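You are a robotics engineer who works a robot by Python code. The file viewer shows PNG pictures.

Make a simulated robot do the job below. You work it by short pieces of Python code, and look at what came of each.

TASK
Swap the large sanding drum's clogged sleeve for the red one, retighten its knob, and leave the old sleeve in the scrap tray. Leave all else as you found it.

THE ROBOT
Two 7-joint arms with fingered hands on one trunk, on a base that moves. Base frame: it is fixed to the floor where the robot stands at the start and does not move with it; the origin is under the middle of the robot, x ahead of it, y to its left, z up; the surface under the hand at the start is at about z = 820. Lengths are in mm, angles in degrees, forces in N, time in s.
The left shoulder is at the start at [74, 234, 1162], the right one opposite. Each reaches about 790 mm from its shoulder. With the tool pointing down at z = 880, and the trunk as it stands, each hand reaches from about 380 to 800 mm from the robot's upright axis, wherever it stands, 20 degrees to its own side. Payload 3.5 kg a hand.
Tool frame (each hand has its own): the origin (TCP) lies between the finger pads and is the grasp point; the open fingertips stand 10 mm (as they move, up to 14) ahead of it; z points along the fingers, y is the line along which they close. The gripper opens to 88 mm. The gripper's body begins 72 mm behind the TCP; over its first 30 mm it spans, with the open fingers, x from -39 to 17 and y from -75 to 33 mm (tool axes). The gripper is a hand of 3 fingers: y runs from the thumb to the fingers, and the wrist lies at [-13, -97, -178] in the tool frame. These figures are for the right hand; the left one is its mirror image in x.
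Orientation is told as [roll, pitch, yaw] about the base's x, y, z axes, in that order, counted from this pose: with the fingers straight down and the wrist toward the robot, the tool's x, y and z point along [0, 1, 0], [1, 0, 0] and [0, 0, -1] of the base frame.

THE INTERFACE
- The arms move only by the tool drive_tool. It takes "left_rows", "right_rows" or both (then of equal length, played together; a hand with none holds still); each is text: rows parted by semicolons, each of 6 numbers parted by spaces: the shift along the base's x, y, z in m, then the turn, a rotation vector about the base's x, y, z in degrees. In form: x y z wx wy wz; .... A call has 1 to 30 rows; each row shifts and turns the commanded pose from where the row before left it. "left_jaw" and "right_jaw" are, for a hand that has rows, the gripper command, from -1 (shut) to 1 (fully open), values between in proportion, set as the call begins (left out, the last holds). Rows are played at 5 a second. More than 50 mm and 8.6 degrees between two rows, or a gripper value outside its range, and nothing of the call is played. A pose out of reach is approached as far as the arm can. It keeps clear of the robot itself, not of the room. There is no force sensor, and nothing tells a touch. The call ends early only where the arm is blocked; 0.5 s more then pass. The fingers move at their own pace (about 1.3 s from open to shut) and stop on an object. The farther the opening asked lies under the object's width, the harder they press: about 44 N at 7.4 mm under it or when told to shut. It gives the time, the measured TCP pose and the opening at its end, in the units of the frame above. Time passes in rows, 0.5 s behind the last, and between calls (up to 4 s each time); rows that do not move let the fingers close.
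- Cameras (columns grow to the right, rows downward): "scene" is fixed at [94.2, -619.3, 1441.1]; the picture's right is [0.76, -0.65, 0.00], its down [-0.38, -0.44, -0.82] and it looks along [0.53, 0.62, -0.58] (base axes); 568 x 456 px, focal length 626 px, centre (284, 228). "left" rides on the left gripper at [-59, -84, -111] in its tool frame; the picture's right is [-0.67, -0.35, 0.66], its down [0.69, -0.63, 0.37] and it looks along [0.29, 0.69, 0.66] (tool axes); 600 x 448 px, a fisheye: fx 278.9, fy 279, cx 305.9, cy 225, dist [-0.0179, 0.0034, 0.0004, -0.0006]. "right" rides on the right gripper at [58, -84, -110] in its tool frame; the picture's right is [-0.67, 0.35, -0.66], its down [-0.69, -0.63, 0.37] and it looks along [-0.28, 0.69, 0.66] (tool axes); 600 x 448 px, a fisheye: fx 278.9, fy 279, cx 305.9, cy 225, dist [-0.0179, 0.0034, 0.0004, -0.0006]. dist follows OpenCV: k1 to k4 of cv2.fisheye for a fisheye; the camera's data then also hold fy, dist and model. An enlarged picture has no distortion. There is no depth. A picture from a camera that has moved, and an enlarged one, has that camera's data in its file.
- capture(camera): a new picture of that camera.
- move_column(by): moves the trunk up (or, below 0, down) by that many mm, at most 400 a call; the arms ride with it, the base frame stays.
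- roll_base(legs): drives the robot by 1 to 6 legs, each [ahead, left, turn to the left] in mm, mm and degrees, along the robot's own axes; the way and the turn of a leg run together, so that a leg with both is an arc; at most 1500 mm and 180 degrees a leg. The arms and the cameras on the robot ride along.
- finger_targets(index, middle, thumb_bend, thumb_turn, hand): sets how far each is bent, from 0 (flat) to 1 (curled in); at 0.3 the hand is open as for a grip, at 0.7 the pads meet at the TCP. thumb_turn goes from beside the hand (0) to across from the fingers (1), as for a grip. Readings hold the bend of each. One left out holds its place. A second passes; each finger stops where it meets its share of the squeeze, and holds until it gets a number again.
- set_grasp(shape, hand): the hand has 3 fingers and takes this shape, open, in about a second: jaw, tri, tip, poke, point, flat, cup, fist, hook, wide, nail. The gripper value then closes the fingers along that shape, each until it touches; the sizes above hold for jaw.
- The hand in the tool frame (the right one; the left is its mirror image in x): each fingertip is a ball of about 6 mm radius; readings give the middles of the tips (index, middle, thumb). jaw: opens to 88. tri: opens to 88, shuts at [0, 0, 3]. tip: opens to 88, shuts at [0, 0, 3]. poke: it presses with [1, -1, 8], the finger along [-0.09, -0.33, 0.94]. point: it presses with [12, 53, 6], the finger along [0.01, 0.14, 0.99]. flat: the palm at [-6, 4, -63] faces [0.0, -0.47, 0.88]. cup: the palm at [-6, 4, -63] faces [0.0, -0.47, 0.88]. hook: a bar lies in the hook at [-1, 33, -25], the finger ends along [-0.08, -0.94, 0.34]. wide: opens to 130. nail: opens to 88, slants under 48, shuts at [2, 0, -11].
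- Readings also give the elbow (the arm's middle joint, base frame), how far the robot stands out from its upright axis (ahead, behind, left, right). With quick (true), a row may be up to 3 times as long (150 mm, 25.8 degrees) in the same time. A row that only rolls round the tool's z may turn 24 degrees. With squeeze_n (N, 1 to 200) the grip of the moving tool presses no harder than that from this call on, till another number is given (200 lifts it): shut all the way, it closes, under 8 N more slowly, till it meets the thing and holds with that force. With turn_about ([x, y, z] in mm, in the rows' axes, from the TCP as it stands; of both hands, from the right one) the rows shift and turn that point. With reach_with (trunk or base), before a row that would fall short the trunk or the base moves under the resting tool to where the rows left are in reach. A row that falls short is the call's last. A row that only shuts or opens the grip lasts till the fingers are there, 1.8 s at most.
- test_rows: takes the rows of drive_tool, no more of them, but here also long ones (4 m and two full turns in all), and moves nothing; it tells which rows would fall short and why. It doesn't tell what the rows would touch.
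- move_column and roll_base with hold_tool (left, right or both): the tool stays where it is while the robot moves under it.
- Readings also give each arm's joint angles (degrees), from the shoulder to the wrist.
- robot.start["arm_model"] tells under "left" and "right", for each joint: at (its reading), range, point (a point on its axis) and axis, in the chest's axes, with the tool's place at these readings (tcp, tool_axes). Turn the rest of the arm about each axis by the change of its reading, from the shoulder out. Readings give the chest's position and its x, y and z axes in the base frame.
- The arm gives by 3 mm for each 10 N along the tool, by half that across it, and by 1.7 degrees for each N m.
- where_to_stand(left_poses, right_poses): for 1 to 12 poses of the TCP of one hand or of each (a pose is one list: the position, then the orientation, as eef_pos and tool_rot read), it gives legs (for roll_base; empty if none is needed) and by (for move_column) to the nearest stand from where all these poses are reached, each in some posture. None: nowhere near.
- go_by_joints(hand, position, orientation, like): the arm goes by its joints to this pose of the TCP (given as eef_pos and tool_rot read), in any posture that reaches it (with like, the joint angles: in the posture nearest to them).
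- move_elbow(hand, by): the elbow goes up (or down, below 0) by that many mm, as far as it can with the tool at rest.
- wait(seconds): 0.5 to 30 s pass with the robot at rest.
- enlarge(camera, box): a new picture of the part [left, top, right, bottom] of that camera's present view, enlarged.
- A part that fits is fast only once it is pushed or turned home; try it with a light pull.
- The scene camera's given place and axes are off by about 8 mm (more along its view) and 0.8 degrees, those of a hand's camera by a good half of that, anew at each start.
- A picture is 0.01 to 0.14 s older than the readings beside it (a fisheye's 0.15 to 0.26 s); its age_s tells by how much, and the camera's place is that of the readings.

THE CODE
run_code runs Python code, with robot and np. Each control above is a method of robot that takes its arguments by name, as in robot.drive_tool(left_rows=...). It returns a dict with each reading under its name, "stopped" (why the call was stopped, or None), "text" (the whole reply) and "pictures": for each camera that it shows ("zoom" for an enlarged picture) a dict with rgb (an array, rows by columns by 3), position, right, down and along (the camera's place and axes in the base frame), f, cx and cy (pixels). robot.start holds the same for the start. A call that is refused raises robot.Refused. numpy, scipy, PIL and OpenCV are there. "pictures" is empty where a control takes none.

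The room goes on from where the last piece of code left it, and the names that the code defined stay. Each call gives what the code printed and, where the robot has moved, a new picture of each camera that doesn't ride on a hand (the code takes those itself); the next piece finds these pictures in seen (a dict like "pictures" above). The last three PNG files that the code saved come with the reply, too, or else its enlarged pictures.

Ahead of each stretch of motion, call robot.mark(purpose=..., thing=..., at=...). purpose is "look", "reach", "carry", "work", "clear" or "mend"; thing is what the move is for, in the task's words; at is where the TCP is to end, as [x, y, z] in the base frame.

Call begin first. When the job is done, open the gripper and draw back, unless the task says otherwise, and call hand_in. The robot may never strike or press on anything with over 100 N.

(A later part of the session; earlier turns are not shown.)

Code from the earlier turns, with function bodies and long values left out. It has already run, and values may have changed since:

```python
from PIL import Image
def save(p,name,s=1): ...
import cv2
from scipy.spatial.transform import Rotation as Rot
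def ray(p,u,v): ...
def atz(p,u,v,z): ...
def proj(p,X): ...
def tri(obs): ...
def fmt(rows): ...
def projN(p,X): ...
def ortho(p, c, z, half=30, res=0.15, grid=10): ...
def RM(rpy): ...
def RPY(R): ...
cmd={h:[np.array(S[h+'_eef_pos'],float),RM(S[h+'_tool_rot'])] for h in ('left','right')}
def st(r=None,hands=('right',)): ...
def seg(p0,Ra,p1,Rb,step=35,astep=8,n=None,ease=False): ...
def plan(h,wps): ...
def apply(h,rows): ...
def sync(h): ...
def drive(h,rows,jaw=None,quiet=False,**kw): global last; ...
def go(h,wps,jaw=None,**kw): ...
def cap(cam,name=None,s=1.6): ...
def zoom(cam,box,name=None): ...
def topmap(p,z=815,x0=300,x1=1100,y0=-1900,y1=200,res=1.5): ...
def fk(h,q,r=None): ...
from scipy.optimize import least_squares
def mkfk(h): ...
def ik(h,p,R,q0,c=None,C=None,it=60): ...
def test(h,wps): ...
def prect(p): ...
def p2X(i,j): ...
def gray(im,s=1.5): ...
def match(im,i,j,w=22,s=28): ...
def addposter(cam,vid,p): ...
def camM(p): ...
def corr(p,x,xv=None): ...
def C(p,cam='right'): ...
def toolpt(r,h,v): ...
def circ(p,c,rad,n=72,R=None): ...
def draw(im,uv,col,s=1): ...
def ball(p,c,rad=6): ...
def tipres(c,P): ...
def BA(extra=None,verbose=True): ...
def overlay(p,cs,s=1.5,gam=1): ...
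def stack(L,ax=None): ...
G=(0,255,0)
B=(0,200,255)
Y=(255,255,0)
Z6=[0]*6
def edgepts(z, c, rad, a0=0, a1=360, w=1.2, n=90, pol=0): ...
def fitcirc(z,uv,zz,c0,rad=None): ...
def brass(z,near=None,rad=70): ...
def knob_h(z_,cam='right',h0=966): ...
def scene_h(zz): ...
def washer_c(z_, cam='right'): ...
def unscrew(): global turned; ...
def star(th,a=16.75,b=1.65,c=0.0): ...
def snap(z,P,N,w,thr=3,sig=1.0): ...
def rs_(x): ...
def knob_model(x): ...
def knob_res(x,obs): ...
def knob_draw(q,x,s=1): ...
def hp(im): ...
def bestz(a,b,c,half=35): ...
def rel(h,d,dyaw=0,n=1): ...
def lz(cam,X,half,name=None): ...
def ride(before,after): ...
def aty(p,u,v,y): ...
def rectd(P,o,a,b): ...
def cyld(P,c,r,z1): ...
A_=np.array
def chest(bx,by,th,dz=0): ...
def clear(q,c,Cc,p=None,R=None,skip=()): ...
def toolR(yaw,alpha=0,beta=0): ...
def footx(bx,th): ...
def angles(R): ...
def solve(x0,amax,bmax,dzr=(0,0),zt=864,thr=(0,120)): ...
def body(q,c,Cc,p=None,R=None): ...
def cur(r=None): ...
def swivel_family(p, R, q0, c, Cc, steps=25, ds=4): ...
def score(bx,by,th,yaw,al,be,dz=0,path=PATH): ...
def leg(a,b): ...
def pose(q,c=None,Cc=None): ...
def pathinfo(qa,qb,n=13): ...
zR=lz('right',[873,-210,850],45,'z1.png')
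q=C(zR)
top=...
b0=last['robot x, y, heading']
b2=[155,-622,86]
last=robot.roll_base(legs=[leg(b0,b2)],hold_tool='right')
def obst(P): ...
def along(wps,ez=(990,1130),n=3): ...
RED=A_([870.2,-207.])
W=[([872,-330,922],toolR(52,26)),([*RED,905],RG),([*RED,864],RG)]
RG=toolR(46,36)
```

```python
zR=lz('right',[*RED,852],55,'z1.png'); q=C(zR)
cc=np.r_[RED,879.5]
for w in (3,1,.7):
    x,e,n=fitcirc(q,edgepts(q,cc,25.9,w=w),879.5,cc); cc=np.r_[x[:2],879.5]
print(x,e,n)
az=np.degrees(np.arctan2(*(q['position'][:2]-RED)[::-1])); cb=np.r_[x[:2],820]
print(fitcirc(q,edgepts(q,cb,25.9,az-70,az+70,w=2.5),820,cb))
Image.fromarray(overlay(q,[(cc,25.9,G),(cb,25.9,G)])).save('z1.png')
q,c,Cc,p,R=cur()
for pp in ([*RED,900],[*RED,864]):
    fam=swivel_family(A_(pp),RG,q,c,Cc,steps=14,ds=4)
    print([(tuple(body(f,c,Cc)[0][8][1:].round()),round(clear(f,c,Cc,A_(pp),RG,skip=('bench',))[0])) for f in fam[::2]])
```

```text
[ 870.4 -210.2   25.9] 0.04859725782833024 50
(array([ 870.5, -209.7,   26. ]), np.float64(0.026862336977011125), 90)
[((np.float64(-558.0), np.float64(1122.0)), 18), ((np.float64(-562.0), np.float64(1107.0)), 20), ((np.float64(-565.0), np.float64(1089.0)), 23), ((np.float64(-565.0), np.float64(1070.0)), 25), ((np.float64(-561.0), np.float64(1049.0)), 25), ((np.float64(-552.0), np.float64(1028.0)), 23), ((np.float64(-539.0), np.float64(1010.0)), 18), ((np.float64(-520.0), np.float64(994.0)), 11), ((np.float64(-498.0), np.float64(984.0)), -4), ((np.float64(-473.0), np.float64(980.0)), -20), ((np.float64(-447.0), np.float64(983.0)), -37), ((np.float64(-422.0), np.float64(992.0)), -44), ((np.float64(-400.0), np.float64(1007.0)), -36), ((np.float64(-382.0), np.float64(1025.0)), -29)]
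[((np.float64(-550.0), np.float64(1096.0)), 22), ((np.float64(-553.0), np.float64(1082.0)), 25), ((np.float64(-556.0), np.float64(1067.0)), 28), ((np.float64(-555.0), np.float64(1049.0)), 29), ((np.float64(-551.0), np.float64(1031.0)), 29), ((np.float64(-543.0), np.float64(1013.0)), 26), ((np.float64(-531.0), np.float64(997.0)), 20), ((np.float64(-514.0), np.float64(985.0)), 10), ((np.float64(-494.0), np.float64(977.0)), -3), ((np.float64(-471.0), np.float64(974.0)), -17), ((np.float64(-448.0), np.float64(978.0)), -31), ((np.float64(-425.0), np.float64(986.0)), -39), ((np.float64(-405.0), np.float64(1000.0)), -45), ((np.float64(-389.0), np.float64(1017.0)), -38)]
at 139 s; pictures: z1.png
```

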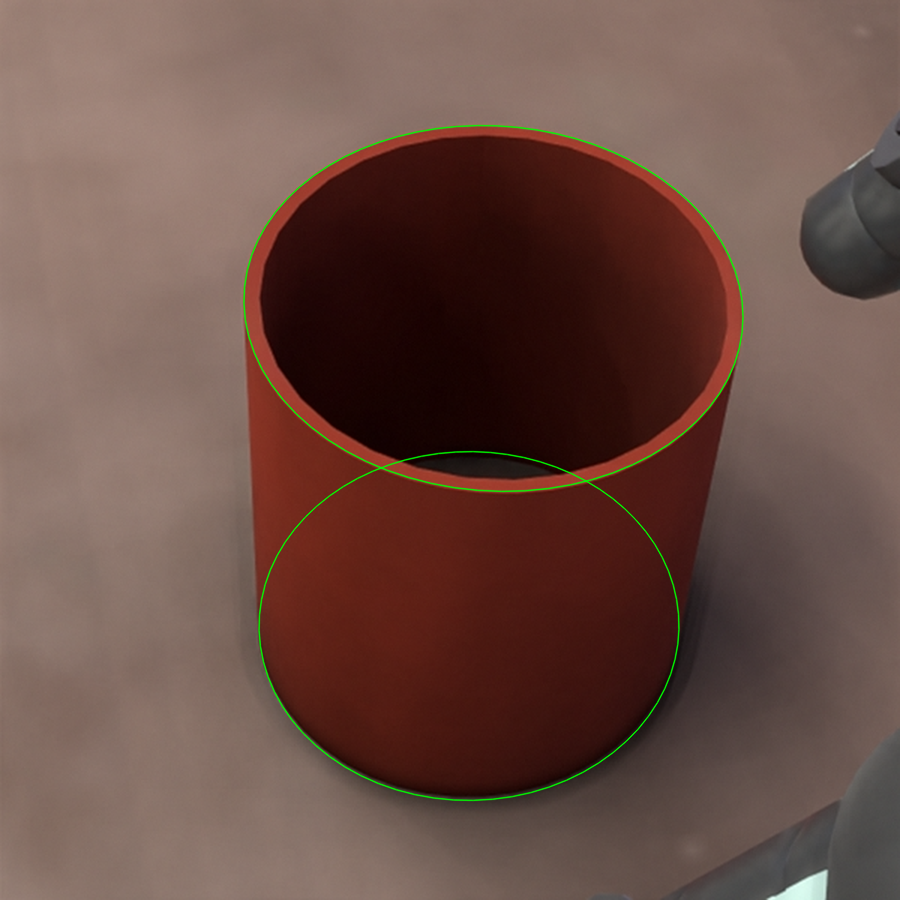

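```python
last=robot.move_elbow(hand='right',by=50); print(last['right_elbow'],clear(*cur())); sync('right')
RED=A_([870.4,-210.]); PG=np.r_[RED,861.5]-RG@A_([-1,0,3.]); print(PG)
go('right',[(PG+[1,-8,40],RG,dict(n=3)),(PG+[0,0,20],None,dict(n=1))]); cl=clear(*cur()); print(cl)
if cl[0]>12 and not last['stopped']:
    go('right',[(PG,None,dict(n=2))]); print(clear(*cur()))
zR=zoom('right',[200,170,400,370]); q=C(zR)
cc=np.r_[RED,879.5]
for w in (3,1,.7):
    x,e,n=fitcirc(q,edgepts(q,cc,25.9,w=w),879.5,cc); cc=np.r_[x[:2],879.5]
print(x,e,n,[toolpt(last,'right',t) for t in last['right_fingertips']])
Image.fromarray(overlay(q,[(cc,25.9,G),(np.r_[x[:2],820],25.9,G)])).save('z1.png')
```

```text
[678.4, -619.2, 1046.7] (np.float64(25.75692438901831), 'wall', 18)
[ 871.1 -210.7  864.5]
t 141.8 stopped None
right [872.0, -211.6, 884.6] [36.1, -0.3, 46.1] w 71.3 | cmd [ 871.1 -210.7  884.5] [36.  0. 46.]
   tips [[5.0, 41.0, 3.9], [-10.2, 41.5, 4.0], [-0.8, -41.9, 2.5]] bend [0.38, 0.38, 0.38, 0.98] q [8.9, 64.6, 22.7, 54.6, 107.4, -63.1, 20.0] elb [675.6, -558.9, 1024.6]
(np.float64(27.761219174982557), 'wall', 18)
t 143.4 stopped None
right [872.7, -211.4, 865.3] [36.1, -0.3, 46.1] w 71.3 | cmd [ 871.1 -210.7  864.5] [36.  0. 46.]
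   tips [[5.0, 41.0, 3.9], [-10.2, 41.5, 4.0], [-0.8, -41.9, 2.5]] bend [0.38, 0.38, 0.38, 0.98] q [10.3, 62.8, 22.3, 52.1, 106.8, -62.1, 16.7] elb [670.9, -553.1, 1017.8]
(np.float64(27.453929335372436), 'wall', 24)
[ 870.5 -209.9   26.1] 0.05123115814832957 57 [array([ 896.6, -177.5,  865.3]), array([ 905.7, -185.5,  856.3]), array([ 843.1, -241. ,  862.6])]
at 143 s; pictures: scene, z1.png
```

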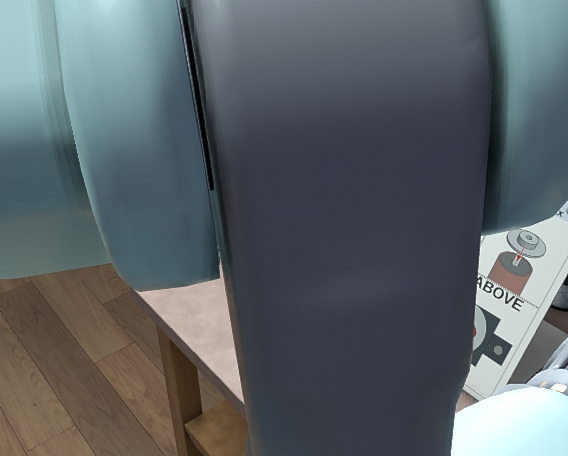

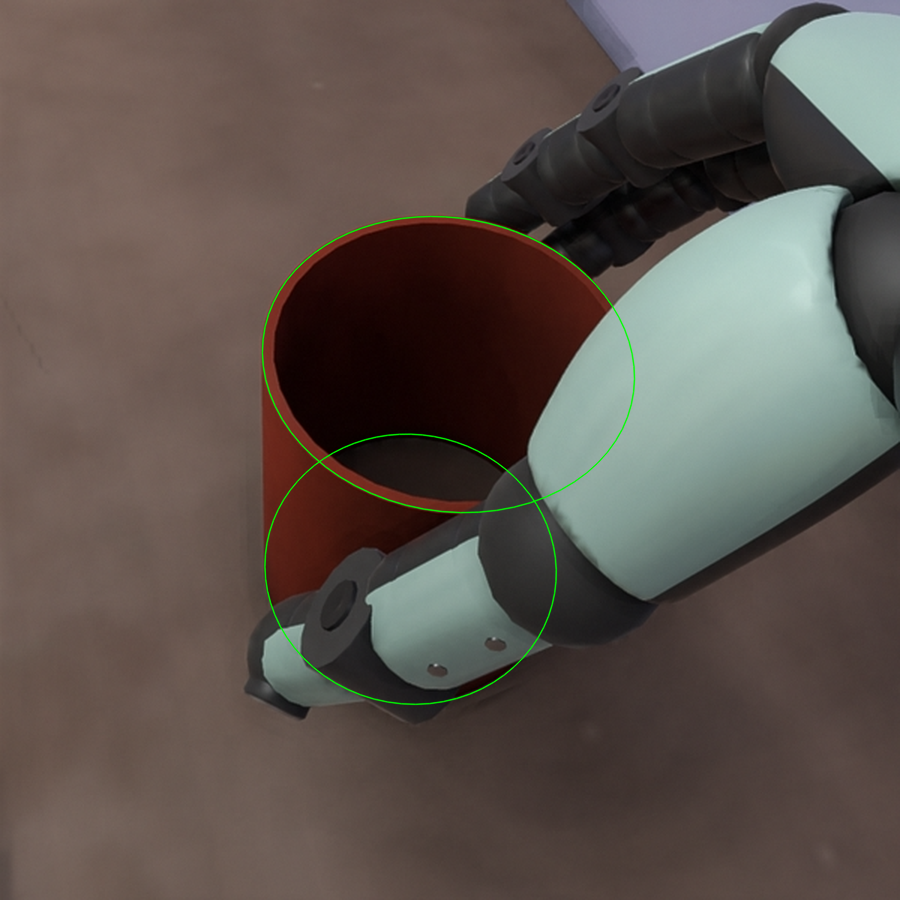

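```python
drive('right',rel('right',[-1.3,1.2,0],n=1),quiet=True)
drive('right',[Z6],jaw=-1,squeeze_n=10)
zR0=zoom('right',[200,170,400,370]); r_red=dict(last)
robot.mark(purpose='carry',thing='red sleeve',at=[535,-122,918])
drive('right',rel('right',[0,0,10],n=2)+rel('right',[0,-12,26],n=2)); print(clear(*cur()))
zR1=zoom('right',[200,170,400,370])
Image.fromarray(np.hstack([zR0['rgb'],zR1['rgb']])).save('o.png')
```

```text
t 145.6 stopped None
right [870.4, -209.4, 864.8] [36.1, -0.2, 46.0] w 48.2 | cmd [ 869.8 -209.5  864.5] [36.  0. 46.]
   tips [[5.3, 26.0, 4.5], [-9.9, 28.2, 3.8], [0.0, -34.4, 3.6]] bend [0.52, 0.49, 0.45, 0.99] q [10.4, 62.7, 22.1, 52.2, 106.6, -61.9, 16.9] elb [672.0, -553.0, 1019.9]
t 146.8 stopped None
right [870.3, -221.2, 903.3] [36.0, -0.3, 46.0] w 43.8 | cmd [ 869.8 -221.5  900.5] [36.  0. 46.]
   tips [[5.4, 25.7, 3.4], [-9.9, 27.3, 3.9], [0.0, -30.2, 3.2]] bend [0.52, 0.51, 0.48, 1.0] q [4.7, 66.3, 24.8, 59.1, 108.3, -63.7, 23.4] elb [681.0, -572.8, 1034.6]
(np.float64(29.14850092435381), 'wall', 18)
at 147 s; pictures: scene, o.png
```

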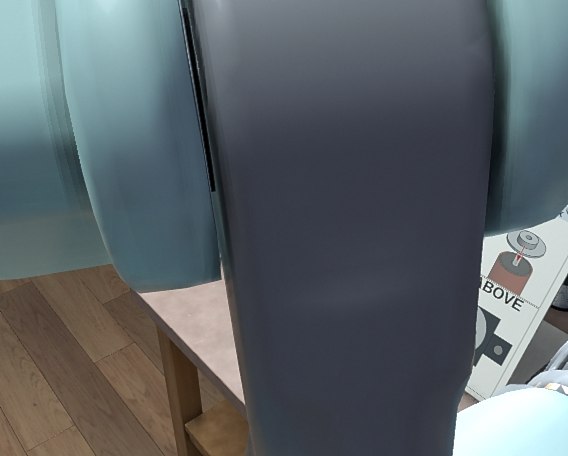

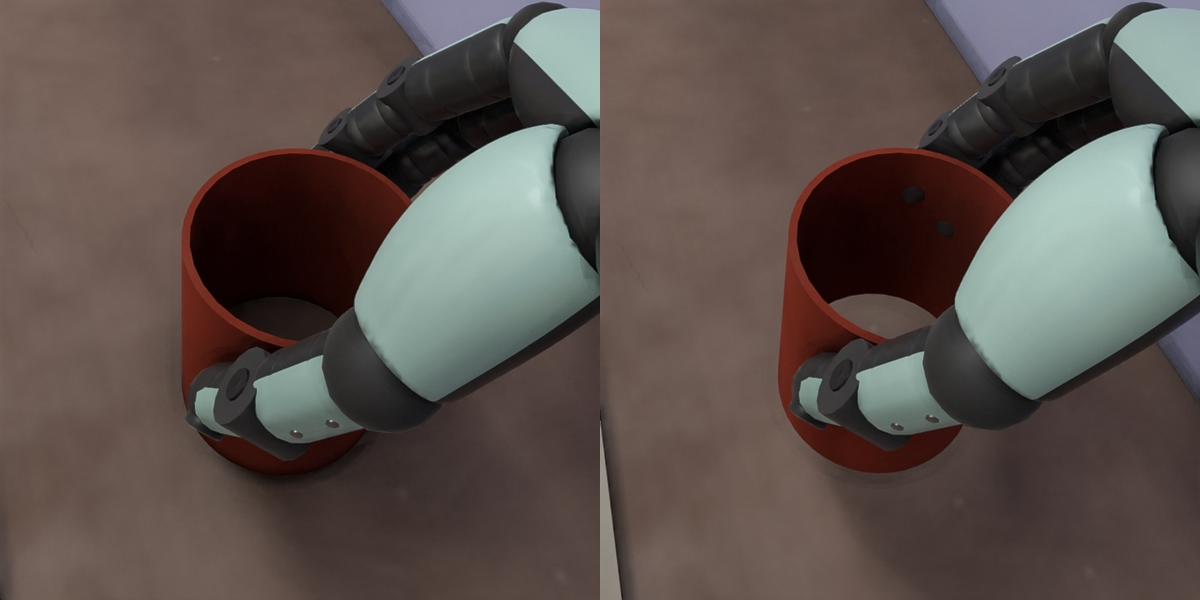

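```python
W=[([870,-262,931],None,dict(n=2)),([872,-400,938],None,dict(n=5)),([866,-470,958],None,dict(n=2)),([850,-540,990],None,dict(n=3))]
along([(w[0],RG) for w in W],ez=(980,1150),n=2); test('right',W)
```

```text
[ 870. -242.  916.] [46. 36. -0.] [(1148, 30, 'w24'), (1127, 30, 'w24'), (1102, 30, 'w24'), (1072, 30, 'w18'), (1040, 29, 'w18'), (1010, 28, 'w18')] [ -6.  74.  19.  63. 121. -55.  21.]
[ 870. -262.  931.] [46. 36. -0.] [(1142, 30, 'w24'), (1115, 30, 'w24'), (1083, 29, 'w18'), (1049, 28, 'w18'), (1016, 28, 'w18'), (989, 28, 'w18')] [-10.  72.  28.  67. 118. -60.  24.]
[ 871. -331.  934.] [46. 36.  0.] [(1138, 29, 'w24'), (1106, 29, 'w24'), (1069, 28, 'w18'), (1032, 27, 'w18'), (998, 27, 'w18')] [-21.  65.  44.  73. 118. -68.  24.]
[ 872. -400.  938.] [46. 36.  0.] [(1143, 28, 'w24'), (1109, 28, 'w24'), (1070, 28, 'w24'), (1032, 27, 'w18'), (997, 26, 'w18')] [-31.  59.  53.  77. 123. -72.  20.]
[ 869. -435.  948.] [46. 36.  0.] [(1133, 31, 'w24'), (1096, 31, 'w24'), (1056, 31, 'w18'), (1018, 30, 'w18'), (986, 29, 'w18')] [-36.  57.  58.  79. 126. -75.  20.]
[ 866. -470.  958.] [46. 36.  0.] [(1140, 34, 'w24'), (1101, 34, 'w24'), (1061, 34, 'w18'), (1023, 33, 'w18'), (991, 32, 'w18')] [-40.  54.  63.  80. 130. -79.  18.]
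[ 858. -505.  974.] [46. 36.  0.] [(1132, 42, 'w24'), (1090, 42, 'w24'), (1049, 41, 'w18'), (1013, 40, 'w18'), (985, 39, 'w18')] [-40.  50.  70.  82. 130. -88.  22.]
[ 850. -540.  990.] [46. 36.  0.] [(1143, 50, 'w24'), (1101, 50, 'w24'), (1060, 49, 'w18'), (1023, 48, 'w18'), (994, 47, 'w18')] [-40.  47.  78.  83. 132. -98.  26.]
every row is in reach
at 147 s; pictures: scene
```

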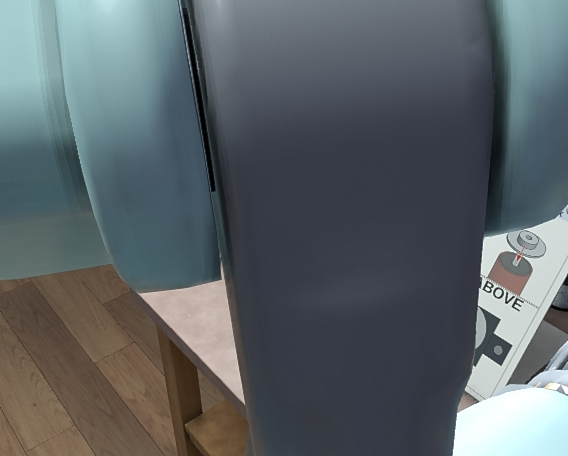

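```python
go('right',W); print(clear(*cur()))
p15=cap('right','r.png',1.6)
# sweep of the arm while the base turns back
q,c,Cc,p,R=cur(); b0=A_(last['robot x, y, heading']); P,r=body(q,c,Cc,p,R); P=np.vstack([P,p-[0,0,30]]); r=np.r_[r,32]
rel0=Rot.from_euler('z',-b0[2],degrees=True).apply(P-[b0[0],b0[1],0])
def arc(a,b,s):
    l=leg(a,b); th=np.radians(l[2])*s; k=s*(1 if abs(th)<1e-6 else np.sin(th/2)/(th/2))
    d=Rot.from_euler('z',np.radians(a[2])+th/2).apply([l[0]*k,l[1]*k,0]); return A_([a[0]+d[0],a[1]+d[1],a[2]+l[2]*s])
b1=A_([55,-470,42]); b2=A_([0,0,0])
for a,b in ((b0,b1),(b1,b2)):
    for s in np.linspace(0,1,7):
        bb=arc(a,b,s); Pw=Rot.from_euler('z',bb[2],degrees=True).apply(rel0)+[bb[0],bb[1],0]; o=obst(Pw); k=min(o,key=lambda k:(o[k]-r).min())
        print(bb,k,round((o[k]-r).min()),'foot',round(footx(bb[0],bb[2]).max()),Pw[-1])
```

```text
t 149.8 stopped None
right [851.5, -539.0, 989.5] [36.1, -0.1, 46.1] w 43.5 | cmd [ 850. -540.  990.] [36.  0. 46.]
   tips [[5.4, 25.7, 3.4], [-9.9, 26.8, 4.6], [-0.6, -30.9, 2.9]] bend [0.52, 0.5, 0.49, 1.0] q [-48.5, 49.0, 72.4, 82.5, 137.4, -87.4, 18.7] elb [604.1, -796.1, 1073.6]
(np.float64(48.173159285932115), 'wall', 18)
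[ 152.9 -618.6   86.3] wall 48 foot 369 [ 851.5 -539.   959.5]
[ 129.  -599.8   78.9] old 48 foot 361 [ 832.  -610.6  959.5]
[ 107.7 -578.1   71.5] old 69 foot 361 [ 803.5 -679.2  959.5]
[  89.4 -553.9   64.2] copper 97 foot 360 [ 766.5 -743.5  959.5]
[  74.3 -527.4   56.8] bench 108 foot 358 [ 721.4 -802.5  959.5]
[  62.8 -499.3   49.4] bench 107 foot 355 [ 669.2 -855.3  959.5]
[  55.  -469.9   42. ] bench 108 foot 351 [ 610.6 -900.9  959.5]
[  55. -470.   42.] bench 108 foot 351 [ 610.6 -900.9  959.5]
[  22.  -396.5   35. ] bench 108 foot 316 [ 520.9 -891.9  959.5]
[  -1.8 -319.5   28. ] bench 108 foot 287 [ 433.  -872.   959.5]
[ -16.1 -240.1   21. ] bench 161 foot 263 [ 348.2 -841.5  959.5]
[ -20.5 -159.6   14. ] gold 417 foot 244 [ 267.7 -801.   959.5]
[-15.2 -79.2   7. ] gold 420 foot 234 [ 192.8 -750.9  959.5]
[-0. -0.  0.] gold 423 foot 235 [ 124.5 -692.   959.5]
at 150 s; pictures: scene, r.png
```

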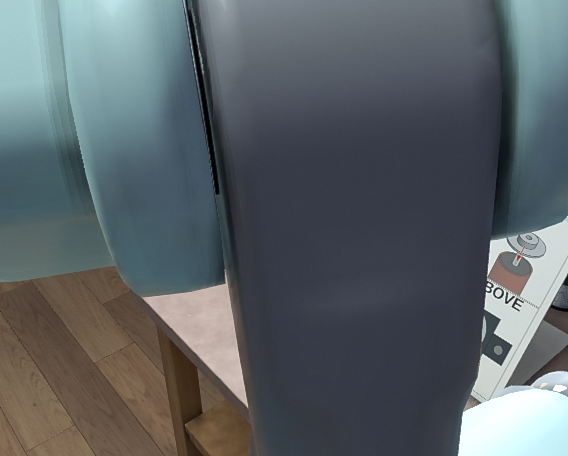

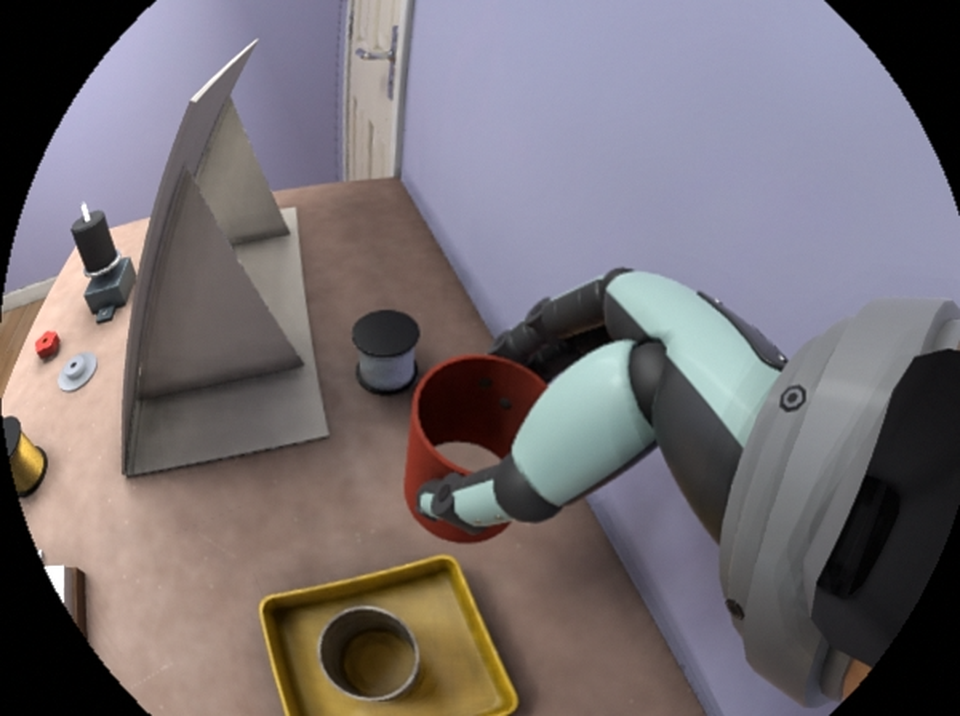

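```python
last=robot.roll_base(legs=[leg(b0,b1),leg(b1,b2)]); print(last['text']); sync('right'); sync('left')
zR2=zoom('right',[200,170,400,370],'z1.png')
for yaw in (35,20,50):
    test('right',[([380,-520,1005],toolR(-5,36),dict(n=8)),([520,-200,1020],toolR(yaw,36),dict(n=9)),([535,-122,1015],None),([535,-122,918],None)])
```

```text
time: 155.3
left_eef_pos: [465.6, 111.8, 1093.0]
left_tool_rot: [-0.1, 0.0, -0.3]
left_width: 87.6
left_shape: jaw
left_bend: [0.3, 0.3, 0.3, 0.97]
left_fingertips: [[-5.2, 49.2, 2.3], [9.1, 49.4, 3.1], [-1.1, -50.4, 1.4]]
left_joint angles: [95.0, 62.0, -59.1, 123.7, 108.2, -114.1, 118.7]
left_elbow: [318.0, 406.7, 1222.2]
right_eef_pos: [124.1, -694.5, 989.9]
right_tool_rot: [36.1, -0.2, -40.3]
right_width: 43.1
right_shape: jaw
right_bend: [0.52, 0.51, 0.49, 1.0]
right_fingertips: [[5.4, 25.7, 3.4], [-10.4, 26.9, 3.8], [-0.1, -29.8, 2.5]]
right_joint angles: [-48.5, 49.0, 72.4, 82.4, 137.4, -87.4, 18.7]
right_elbow: [-153.1, -462.8, 1075.4]
trunk travel left (down, up): [-228.0, 227.0]
robot x, y, heading: [1.7, -4.8, -0.4]
stands out: [528.0, 255.0, 473.0, 772.0]
chest position: [14.5, -5.2, 1150.8]
chest axes: [[0.9905, -0.0051, -0.1377], [0.0053, 1.0, 0.001], [0.1377, -0.0017, 0.9905]]
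every row is in reach
every row is in reach
every row is in reach
at 155 s; pictures: scene, z1.png
```

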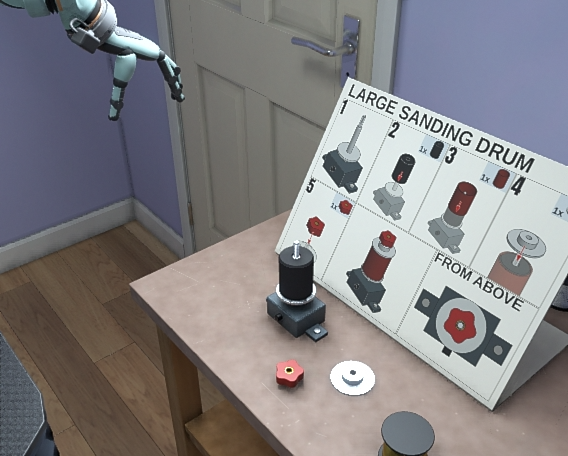

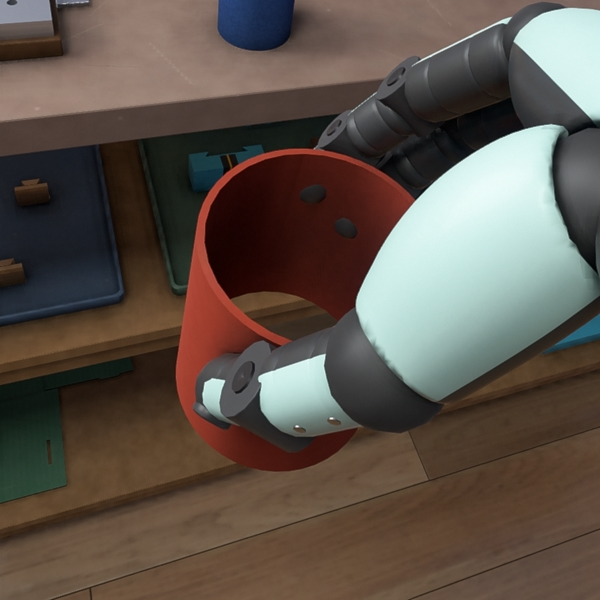

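```python
np.set_printoptions(precision=2,suppress=True,linewidth=200)
RO,RI,LS=25.9,24.3,59.5
TH=np.radians(np.arange(0,360,4)); UN=np.stack([np.cos(TH),np.sin(TH),0*TH],1)
def tiltR(x): return Rot.from_rotvec(np.radians([x[3],x[4],0])).as_matrix()
def redness(im):
    f=cv2.GaussianBlur(im.astype(np.float32),(0,0),1.2)+4; return (f[...,0]-.5*(f[...,1]+f[...,2]))/(f.sum(-1))
def sleeve_edges(q,x,w):
    R=tiltR(x); red=redness(q['rgb']); out=[]; toc=q['position']-x[:3]; toc=R.T@toc; toc=toc[:2]/np.linalg.norm(toc[:2]); cs=UN[:,:2]@toc
    for rad,dz,sel,sg in ((RO,0,cs<.15,1),(RO,-LS,cs>.3,1),(RI,-LS,cs<-.3,-1),(RI,0,cs>0,0)):
        N=UN[sel]@R.T; P=x[:3]+R@[0,0,dz]+N*rad; uv,ix=snap(q,P,N,w if sg else min(w,.7))
        keep=[]
        for (u,v),i in zip(uv,ix):
            d=projN(q,P[i]+N[i])-projN(q,P[i]); d/=np.linalg.norm(d); a=(A_([u,v])+4*d).astype(int); b=(A_([u,v])-4*d).astype(int)
            try: ra,rb=red[a[1],a[0]],red[b[1],b[0]]
            except IndexError: continue
            if (sg==1 and rb>.2 and ra<.16) or (sg==-1 and ra>.17 and rb<.16) or (sg==0 and ra>.2 and rb>.15 and w<1.5): keep.append((u,v))
        if keep: out.append((q,A_(keep),rad,dz))
    return out
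def circ_res(x,obs):
    R=tiltR(x); n=R[:,2]; out=[]
    for q,uv,rad,dz in obs:
        D=A_([ray(q,u,v) for u,v in uv]); c0=x[:3]+n*dz; t=((c0-q['position'])@n)/(D@n); out.append(np.linalg.norm(q['position']+D*t[:,None]-c0,axis=1)-rad)
    return np.concatenate(out)
def fit_sleeve(q,x,ws=(5,3,1.4,.8)):
    for w in ws:
        obs=sleeve_edges(q,x,w); s=least_squares(circ_res,x,args=(obs,),loss='cauchy',f_scale=max(.1,w/6)); x=s.x
    return x,np.median(abs(s.fun)),[len(o[1]) for o in obs],obs
def draw_sleeve(q,x,obs=(),s=1.5):
    im=overlay(q,[],s); R=tiltR(x)
    for rad,dz in ((RO,0),(RO,-LS),(RI,-LS)): draw(im,circ(q,x[:3]+R@[0,0,dz],rad,R=R),G,s)
    for o in obs:
        for u,v in o[1]: cv2.circle(im,(int(u*s),int(v*s)),2,Y,-1)
    return im
def handpose(r=None):
    r=r or last; return A_(r['right_eef_pos']),RM(r['right_tool_rot'])
def to_hand(x,r=None):
    p,R=handpose(r); return R.T@(x[:3]-p),R.T@tiltR(x)[:,2]
def from_hand(h,r=None):
    p,R=handpose(r); n=R@h[1]; ax=np.cross([0,0,1.],n); a=np.degrees(np.arcsin(np.linalg.norm(ax)))*ax/max(1e-9,np.linalg.norm(ax)); return np.r_[p+R@h[0],a[:2]]
x0,e,n,_=fit_sleeve(C(zR0),A_([870.4,-210,879.5,0,0])); print(x0,e,n); H0=to_hand(x0,r_red); print(H0)
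x2,e,n,obs=fit_sleeve(C(zR2),from_hand(H0)); print(x2,e,n); HS=to_hand(x2); print(HS)
Image.fromarray(draw_sleeve(C(zR2),x2,obs)).save('o.png')
```

```text
[ 870.51 -209.92  878.57    0.37   -0.09] 0.04370722305496244 [38, 11, 4, 16]
(array([  7.76,  -0.26, -11.39]), array([ 0.59, -0.  , -0.81]))
[ 121.82 -696.53 1005.2     3.6    -3.05] 0.044532047811081554 [33, 16, 20]
(array([  6.57,  -0.37, -14.14]), array([ 0.52,  0.  , -0.85]))
at 155 s; pictures: o.png
```

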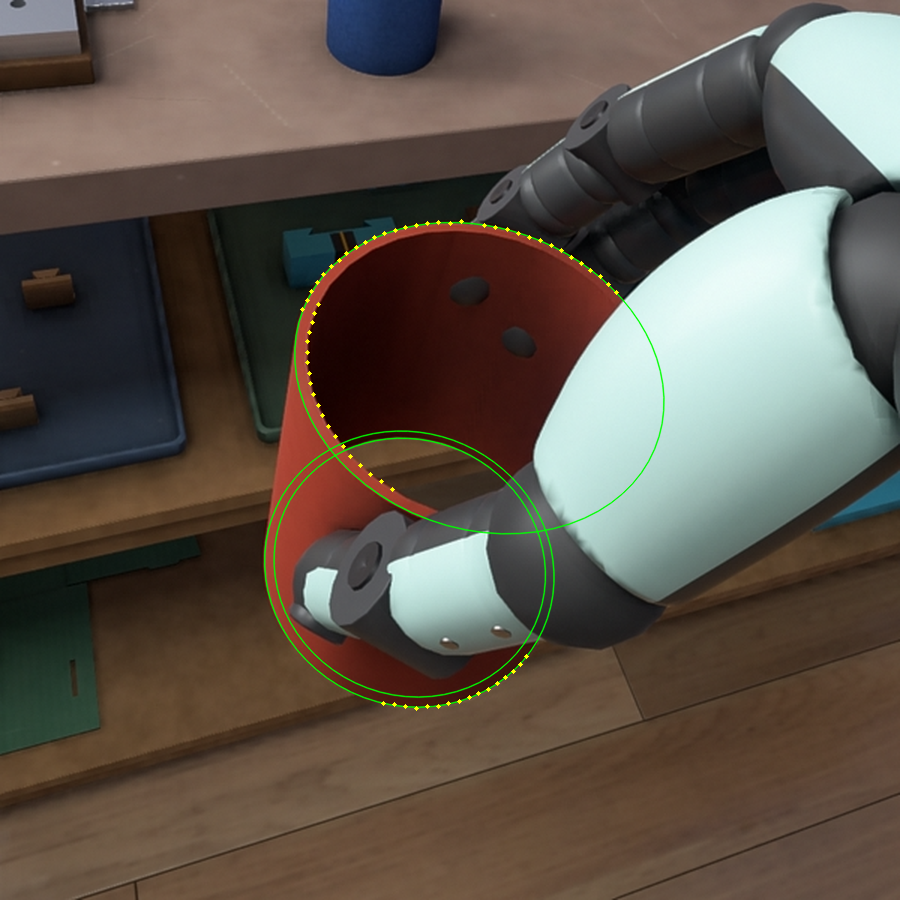

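```python
def upright(h,yaw):
    # tool orientation near this yaw at which the held axis h[1] stands vertical
    al=np.degrees(np.arctan2(h[1][0],-h[1][2])); R=toolR(yaw,al); n=R@h[1]; ax=np.cross(n,[0,0,1.]); s=np.linalg.norm(ax)
    return Rot.from_rotvec(ax/max(s,1e-9)*np.arcsin(s)).as_matrix()@R
AX=A_([535.0,-122.2])
Ru=upright(HS,35); Pt=np.r_[AX,968+LS]-Ru@HS[0]; print(Pt,RPY(Ru))
robot.mark(purpose='carry',thing='red sleeve',at=[535,-122,918])
go('right',[([370,-520,1005],toolR(-5,33),dict(n=8)),([505,-215,1022],toolR(29,32),dict(n=8)),(Pt+[-4,-20,6],Ru,dict(n=2)),(Pt,Ru,dict(n=2))]); print(clear(*cur()))
zR3=zoom('right',[170,170,400,400]); x3,e,n,obs=fit_sleeve(C(zR3),from_hand(HS)); print(x3,e,n); HS=to_hand(x3); print(HS)
zL3=zoom('left',[480,55,565,200])
L=[(956,3,B),(934,22,B),(932,23.7,B),(874,28.4,Y)]
def both(zr,zl,x,L=L,s=1.4):
    a=draw_sleeve(C(zr),x,(),s); b=draw_sleeve(C(zl,'left'),x,(),s)
    for im,q in ((a,C(zr)),(b,C(zl,'left'))):
        for c_,rad,col in stack(L): draw(im,circ(q,c_,rad),col,s)
    Image.fromarray(np.hstack([a,b])).save('o.png')
both(zR3,zL3,x3)
```

```text
[ 534.34 -120.52 1012.  ] [31.38 -0.2  35.  ]
t 159.7 stopped None
right [533.9, -121.4, 1011.2] [31.5, 0.0, 34.8] w 42.7 | cmd [ 534.34 -120.52 1012.  ] [31.38 -0.2  35.  ]
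   tips [[5.4, 25.7, 3.4], [-10.4, 26.9, 3.8], [0.9, -30.8, 1.6]] bend [0.52, 0.51, 0.51, 1.0] q [61.8, 54.1, -36.0, 95.0, 116.4, -76.8, 40.4] elb [292.8, -432.9, 1078.0]
(np.float64(47.97325770389254), 'drum', 21)
[ 534.72 -123.48 1025.98    0.98    1.53] 0.06772681086387067 [33, 35, 19, 15]
(array([  5.87,  -0.51, -13.74]), array([ 0.5 ,  0.01, -0.87]))
at 160 s; pictures: scene, o.png
```

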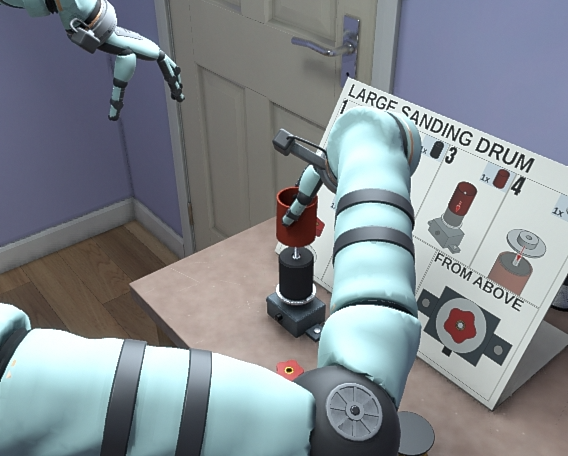

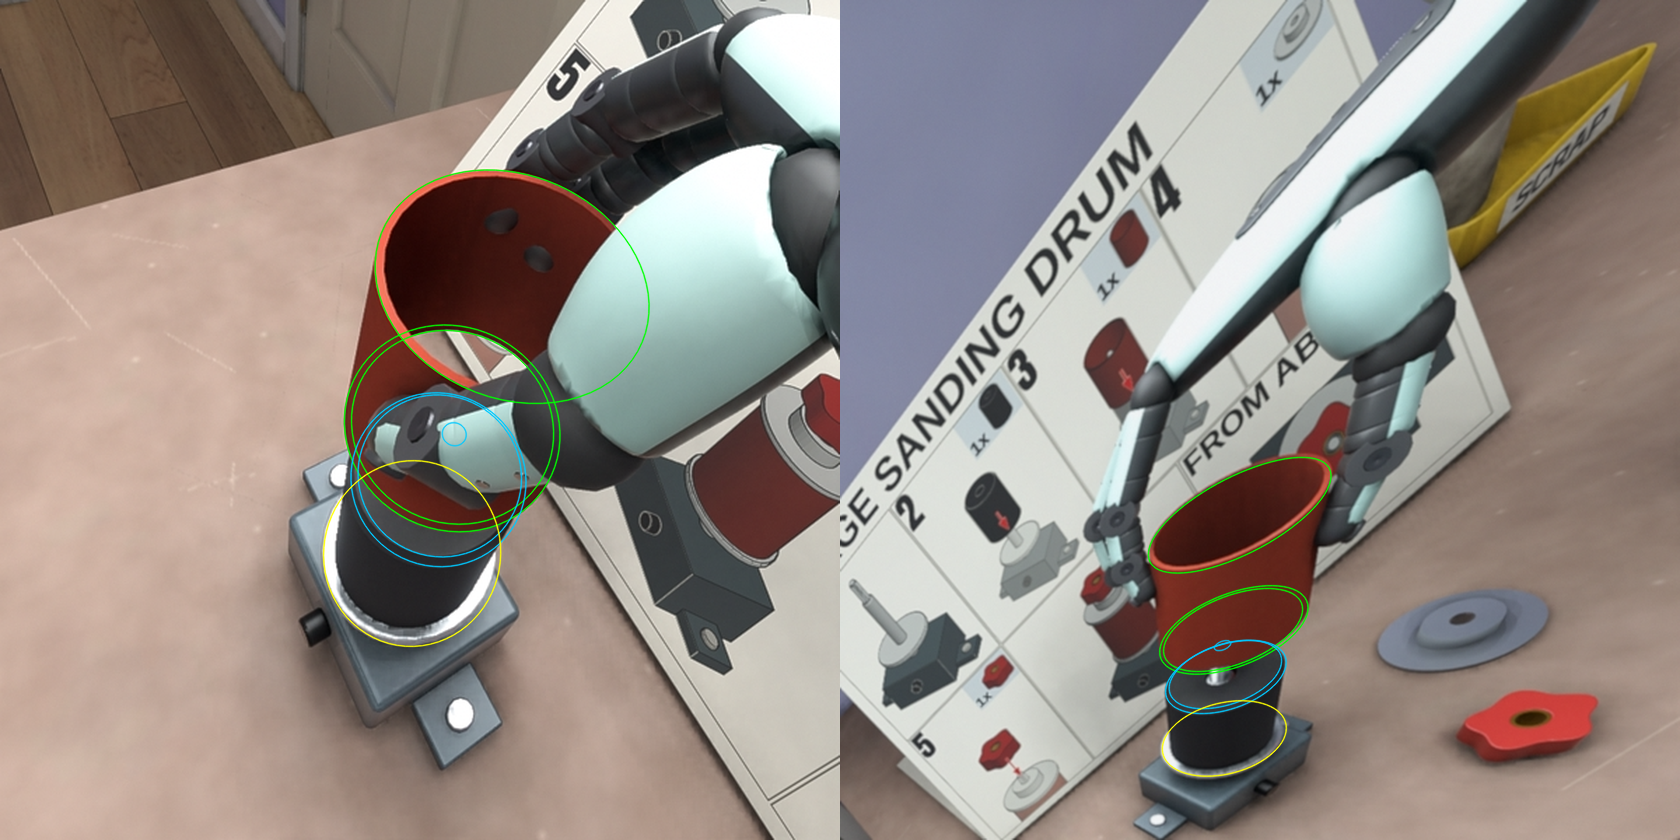

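```python
def move_to(P,R,n,**kw):
    # rows from the measured pose to the given one
    p,Rm=handpose(); return drive('right',seg(p,Rm,P,R,n=n),**kw)
Ru=upright(HS,35); Pt=np.r_[AX,937.5+LS]-Ru@HS[0]
move_to(Pt,Ru,3)
zR4=zoom('right',[170,170,400,400]); x4,e,n,obs=fit_sleeve(C(zR4),from_hand(HS)); print(x4,e,n,'bottom',x4[:3]-tiltR(x4)[:,2]*LS); HS=to_hand(x4); print(HS)
zL4=zoom('left',[490,85,555,180]); both(zR4,zL4,x4)
zS4=zoom('scene',[255,220,340,305],'z1.png')
```

```text
t 160.7 stopped None
right [534.4, -119.8, 981.6] [29.8, -0.9, 34.9] w 42.7 | cmd [ 535.01 -119.49  982.98] [29.71 -0.89 35.21]
   tips [[5.4, 25.7, 3.4], [-10.4, 26.9, 3.8], [0.9, -30.8, 1.6]] bend [0.52, 0.51, 0.51, 1.0] q [58.7, 52.8, -36.4, 95.3, 111.8, -73.9, 37.5] elb [288.0, -430.4, 1062.8]
[ 536.02 -121.88  997.69    0.31   -0.08] 0.07082546292967606 [32, 34, 18, 15] bottom [ 536.1  -121.56  938.19]
(array([  5.71,   0.39, -15.27]), array([ 0.49,  0.01, -0.87]))
at 161 s; pictures: scene, o.png, z1.png
```

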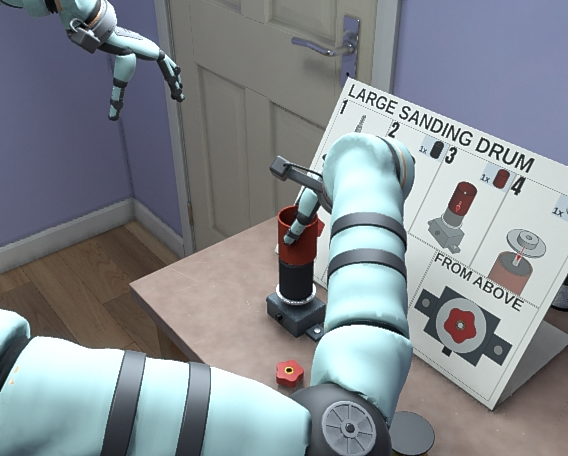

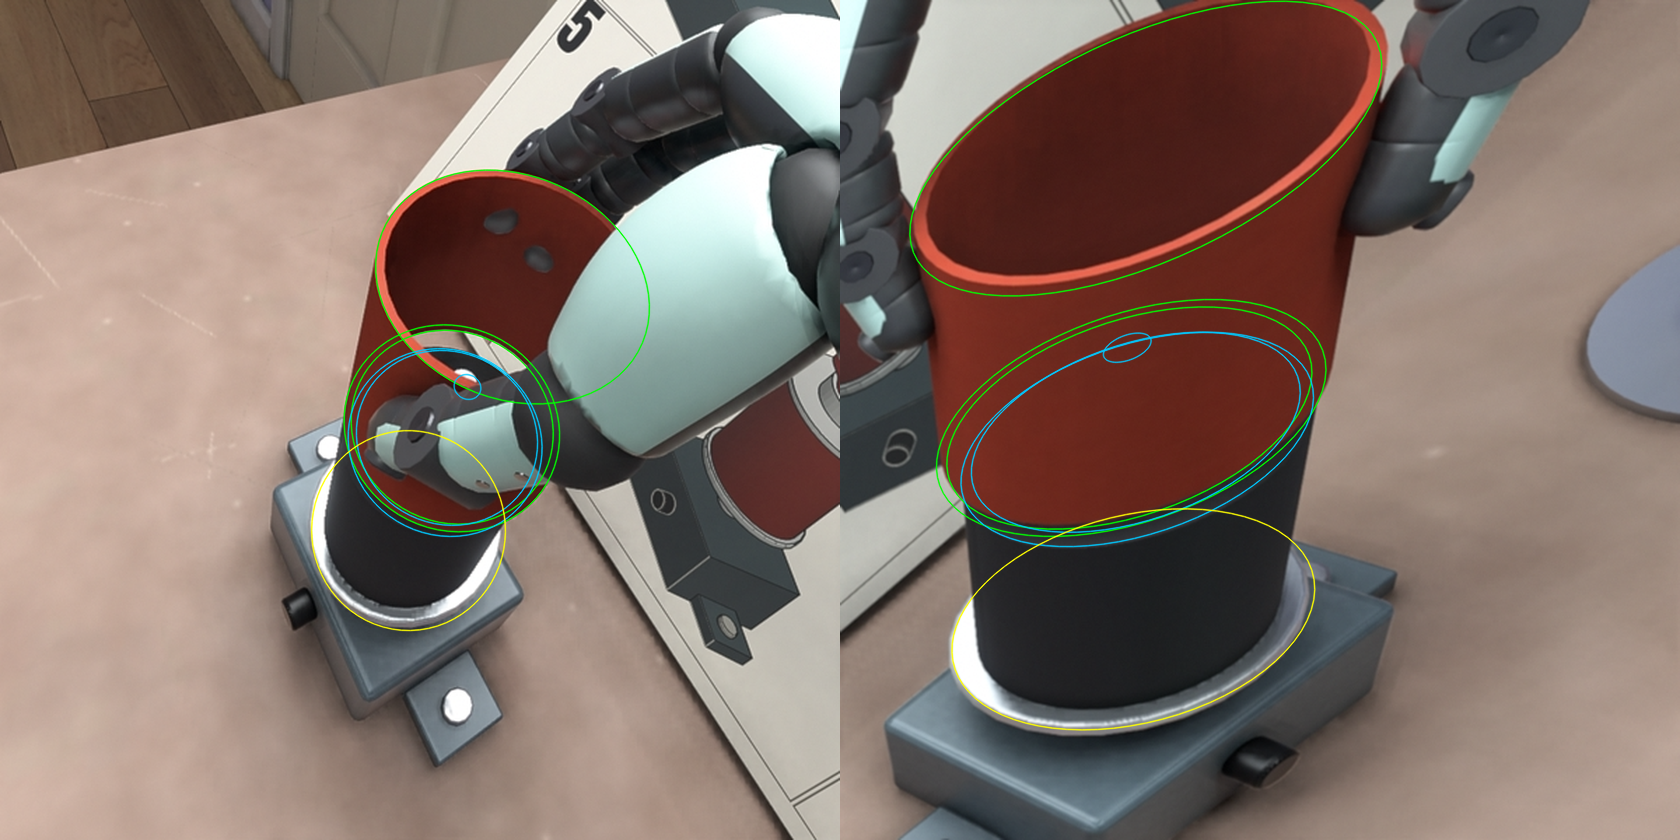

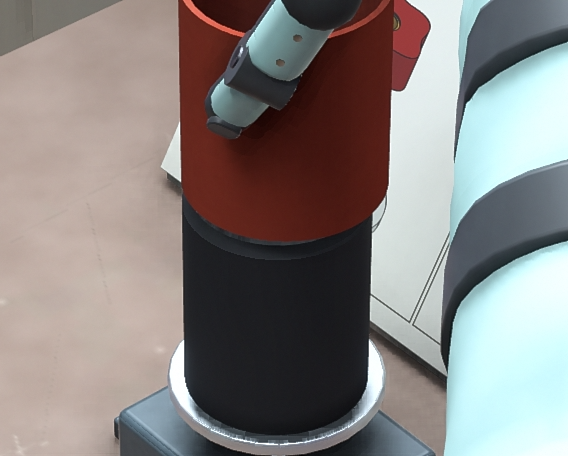

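```python
robot.mark(purpose='work',thing='red sleeve',at=[533,-119,918])
drive('right',rel('right',[-1.5,1.1,0],n=1)+rel('right',[0,0,-6],n=2)+rel('right',[0,0,-10],n=2))
zR5=zoom('right',[170,170,400,400]); x5,e,n,obs=fit_sleeve(C(zR5),from_hand(HS)); print(x5,e,n,'bottom',x5[:3]-tiltR(x5)[:,2]*LS); print(to_hand(x5))
zL5=zoom('left',[490,85,555,180]); zS5=zoom('scene',[255,220,340,305],'z1.png'); both(zR5,zL5,x5)
```

```text
t 162.0 stopped None
right [534.7, -118.0, 967.9] [29.9, -0.8, 34.9] w 43.0 | cmd [ 533.51 -118.39  966.98] [29.71 -0.89 35.21]
   tips [[5.5, 25.4, 3.2], [-10.4, 26.9, 3.8], [0.2, -31.0, 2.6]] bend [0.53, 0.51, 0.49, 1.0] q [57.4, 51.9, -36.8, 95.0, 110.4, -72.8, 36.3] elb [287.2, -430.4, 1056.4]
[ 532.79 -123.34  985.35    2.12   -2.31] 0.09282549576126975 [31, 34, 1, 2] bottom [ 535.19 -121.14  925.94]
(array([  5.88,  -4.38, -16.82]), array([ 0.49, -0.04, -0.87]))
at 162 s; pictures: scene, z1.png, o.png
```

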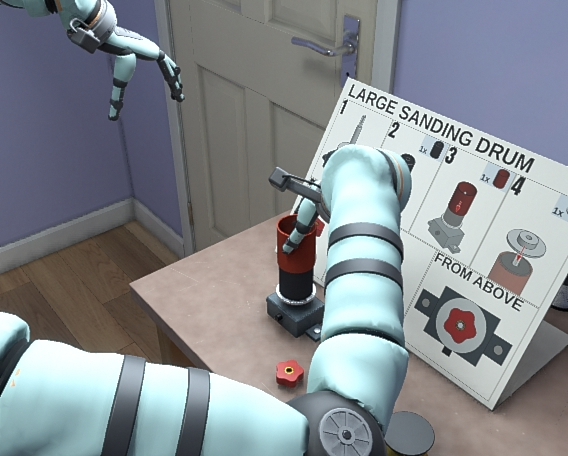

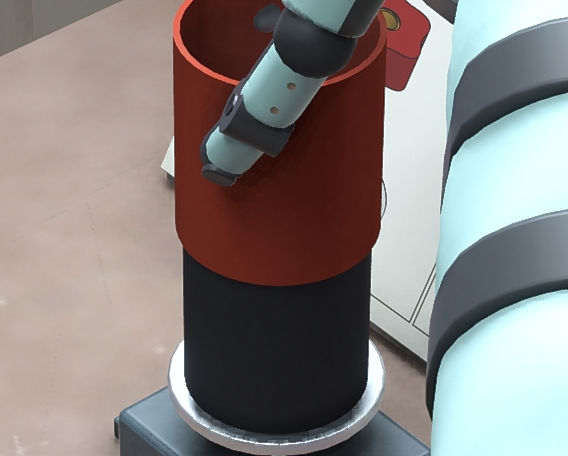

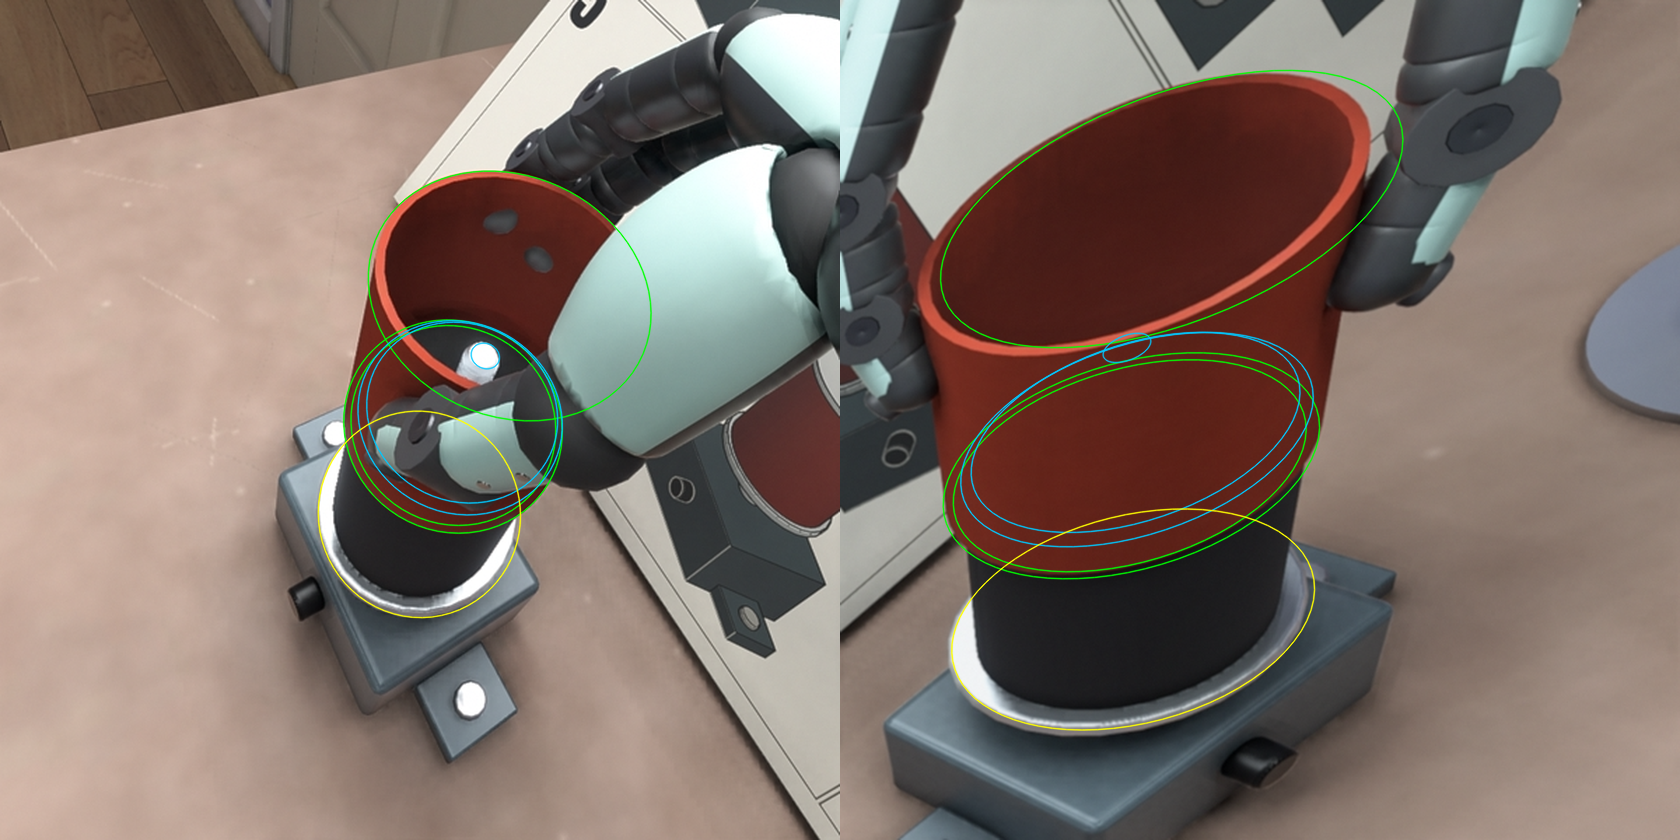

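```python
drive('right',rel('right',[0,0,-40],n=4)+rel('right',[0,0,-9.5],n=3))
zR6=zoom('right',[170,170,400,400]); zL6=zoom('left',[490,85,555,180]); zS6=zoom('scene',[255,220,340,305],'z1.png')
Image.fromarray(np.hstack([zR6['rgb'],zL6['rgb']])).save('o.png')
```

```text
t 163.9 stopped None
right [534.6, -119.4, 918.6] [29.8, -0.8, 34.9] w 42.9 | cmd [ 533.51 -118.39  917.48] [29.71 -0.89 35.21]
   tips [[5.5, 25.4, 3.2], [-10.4, 26.9, 3.8], [0.2, -31.0, 2.6]] bend [0.53, 0.51, 0.49, 1.0] q [52.5, 49.1, -37.5, 92.8, 106.2, -68.9, 30.8] elb [275.8, -425.9, 1028.7]
at 164 s; pictures: scene, z1.png, o.png
```

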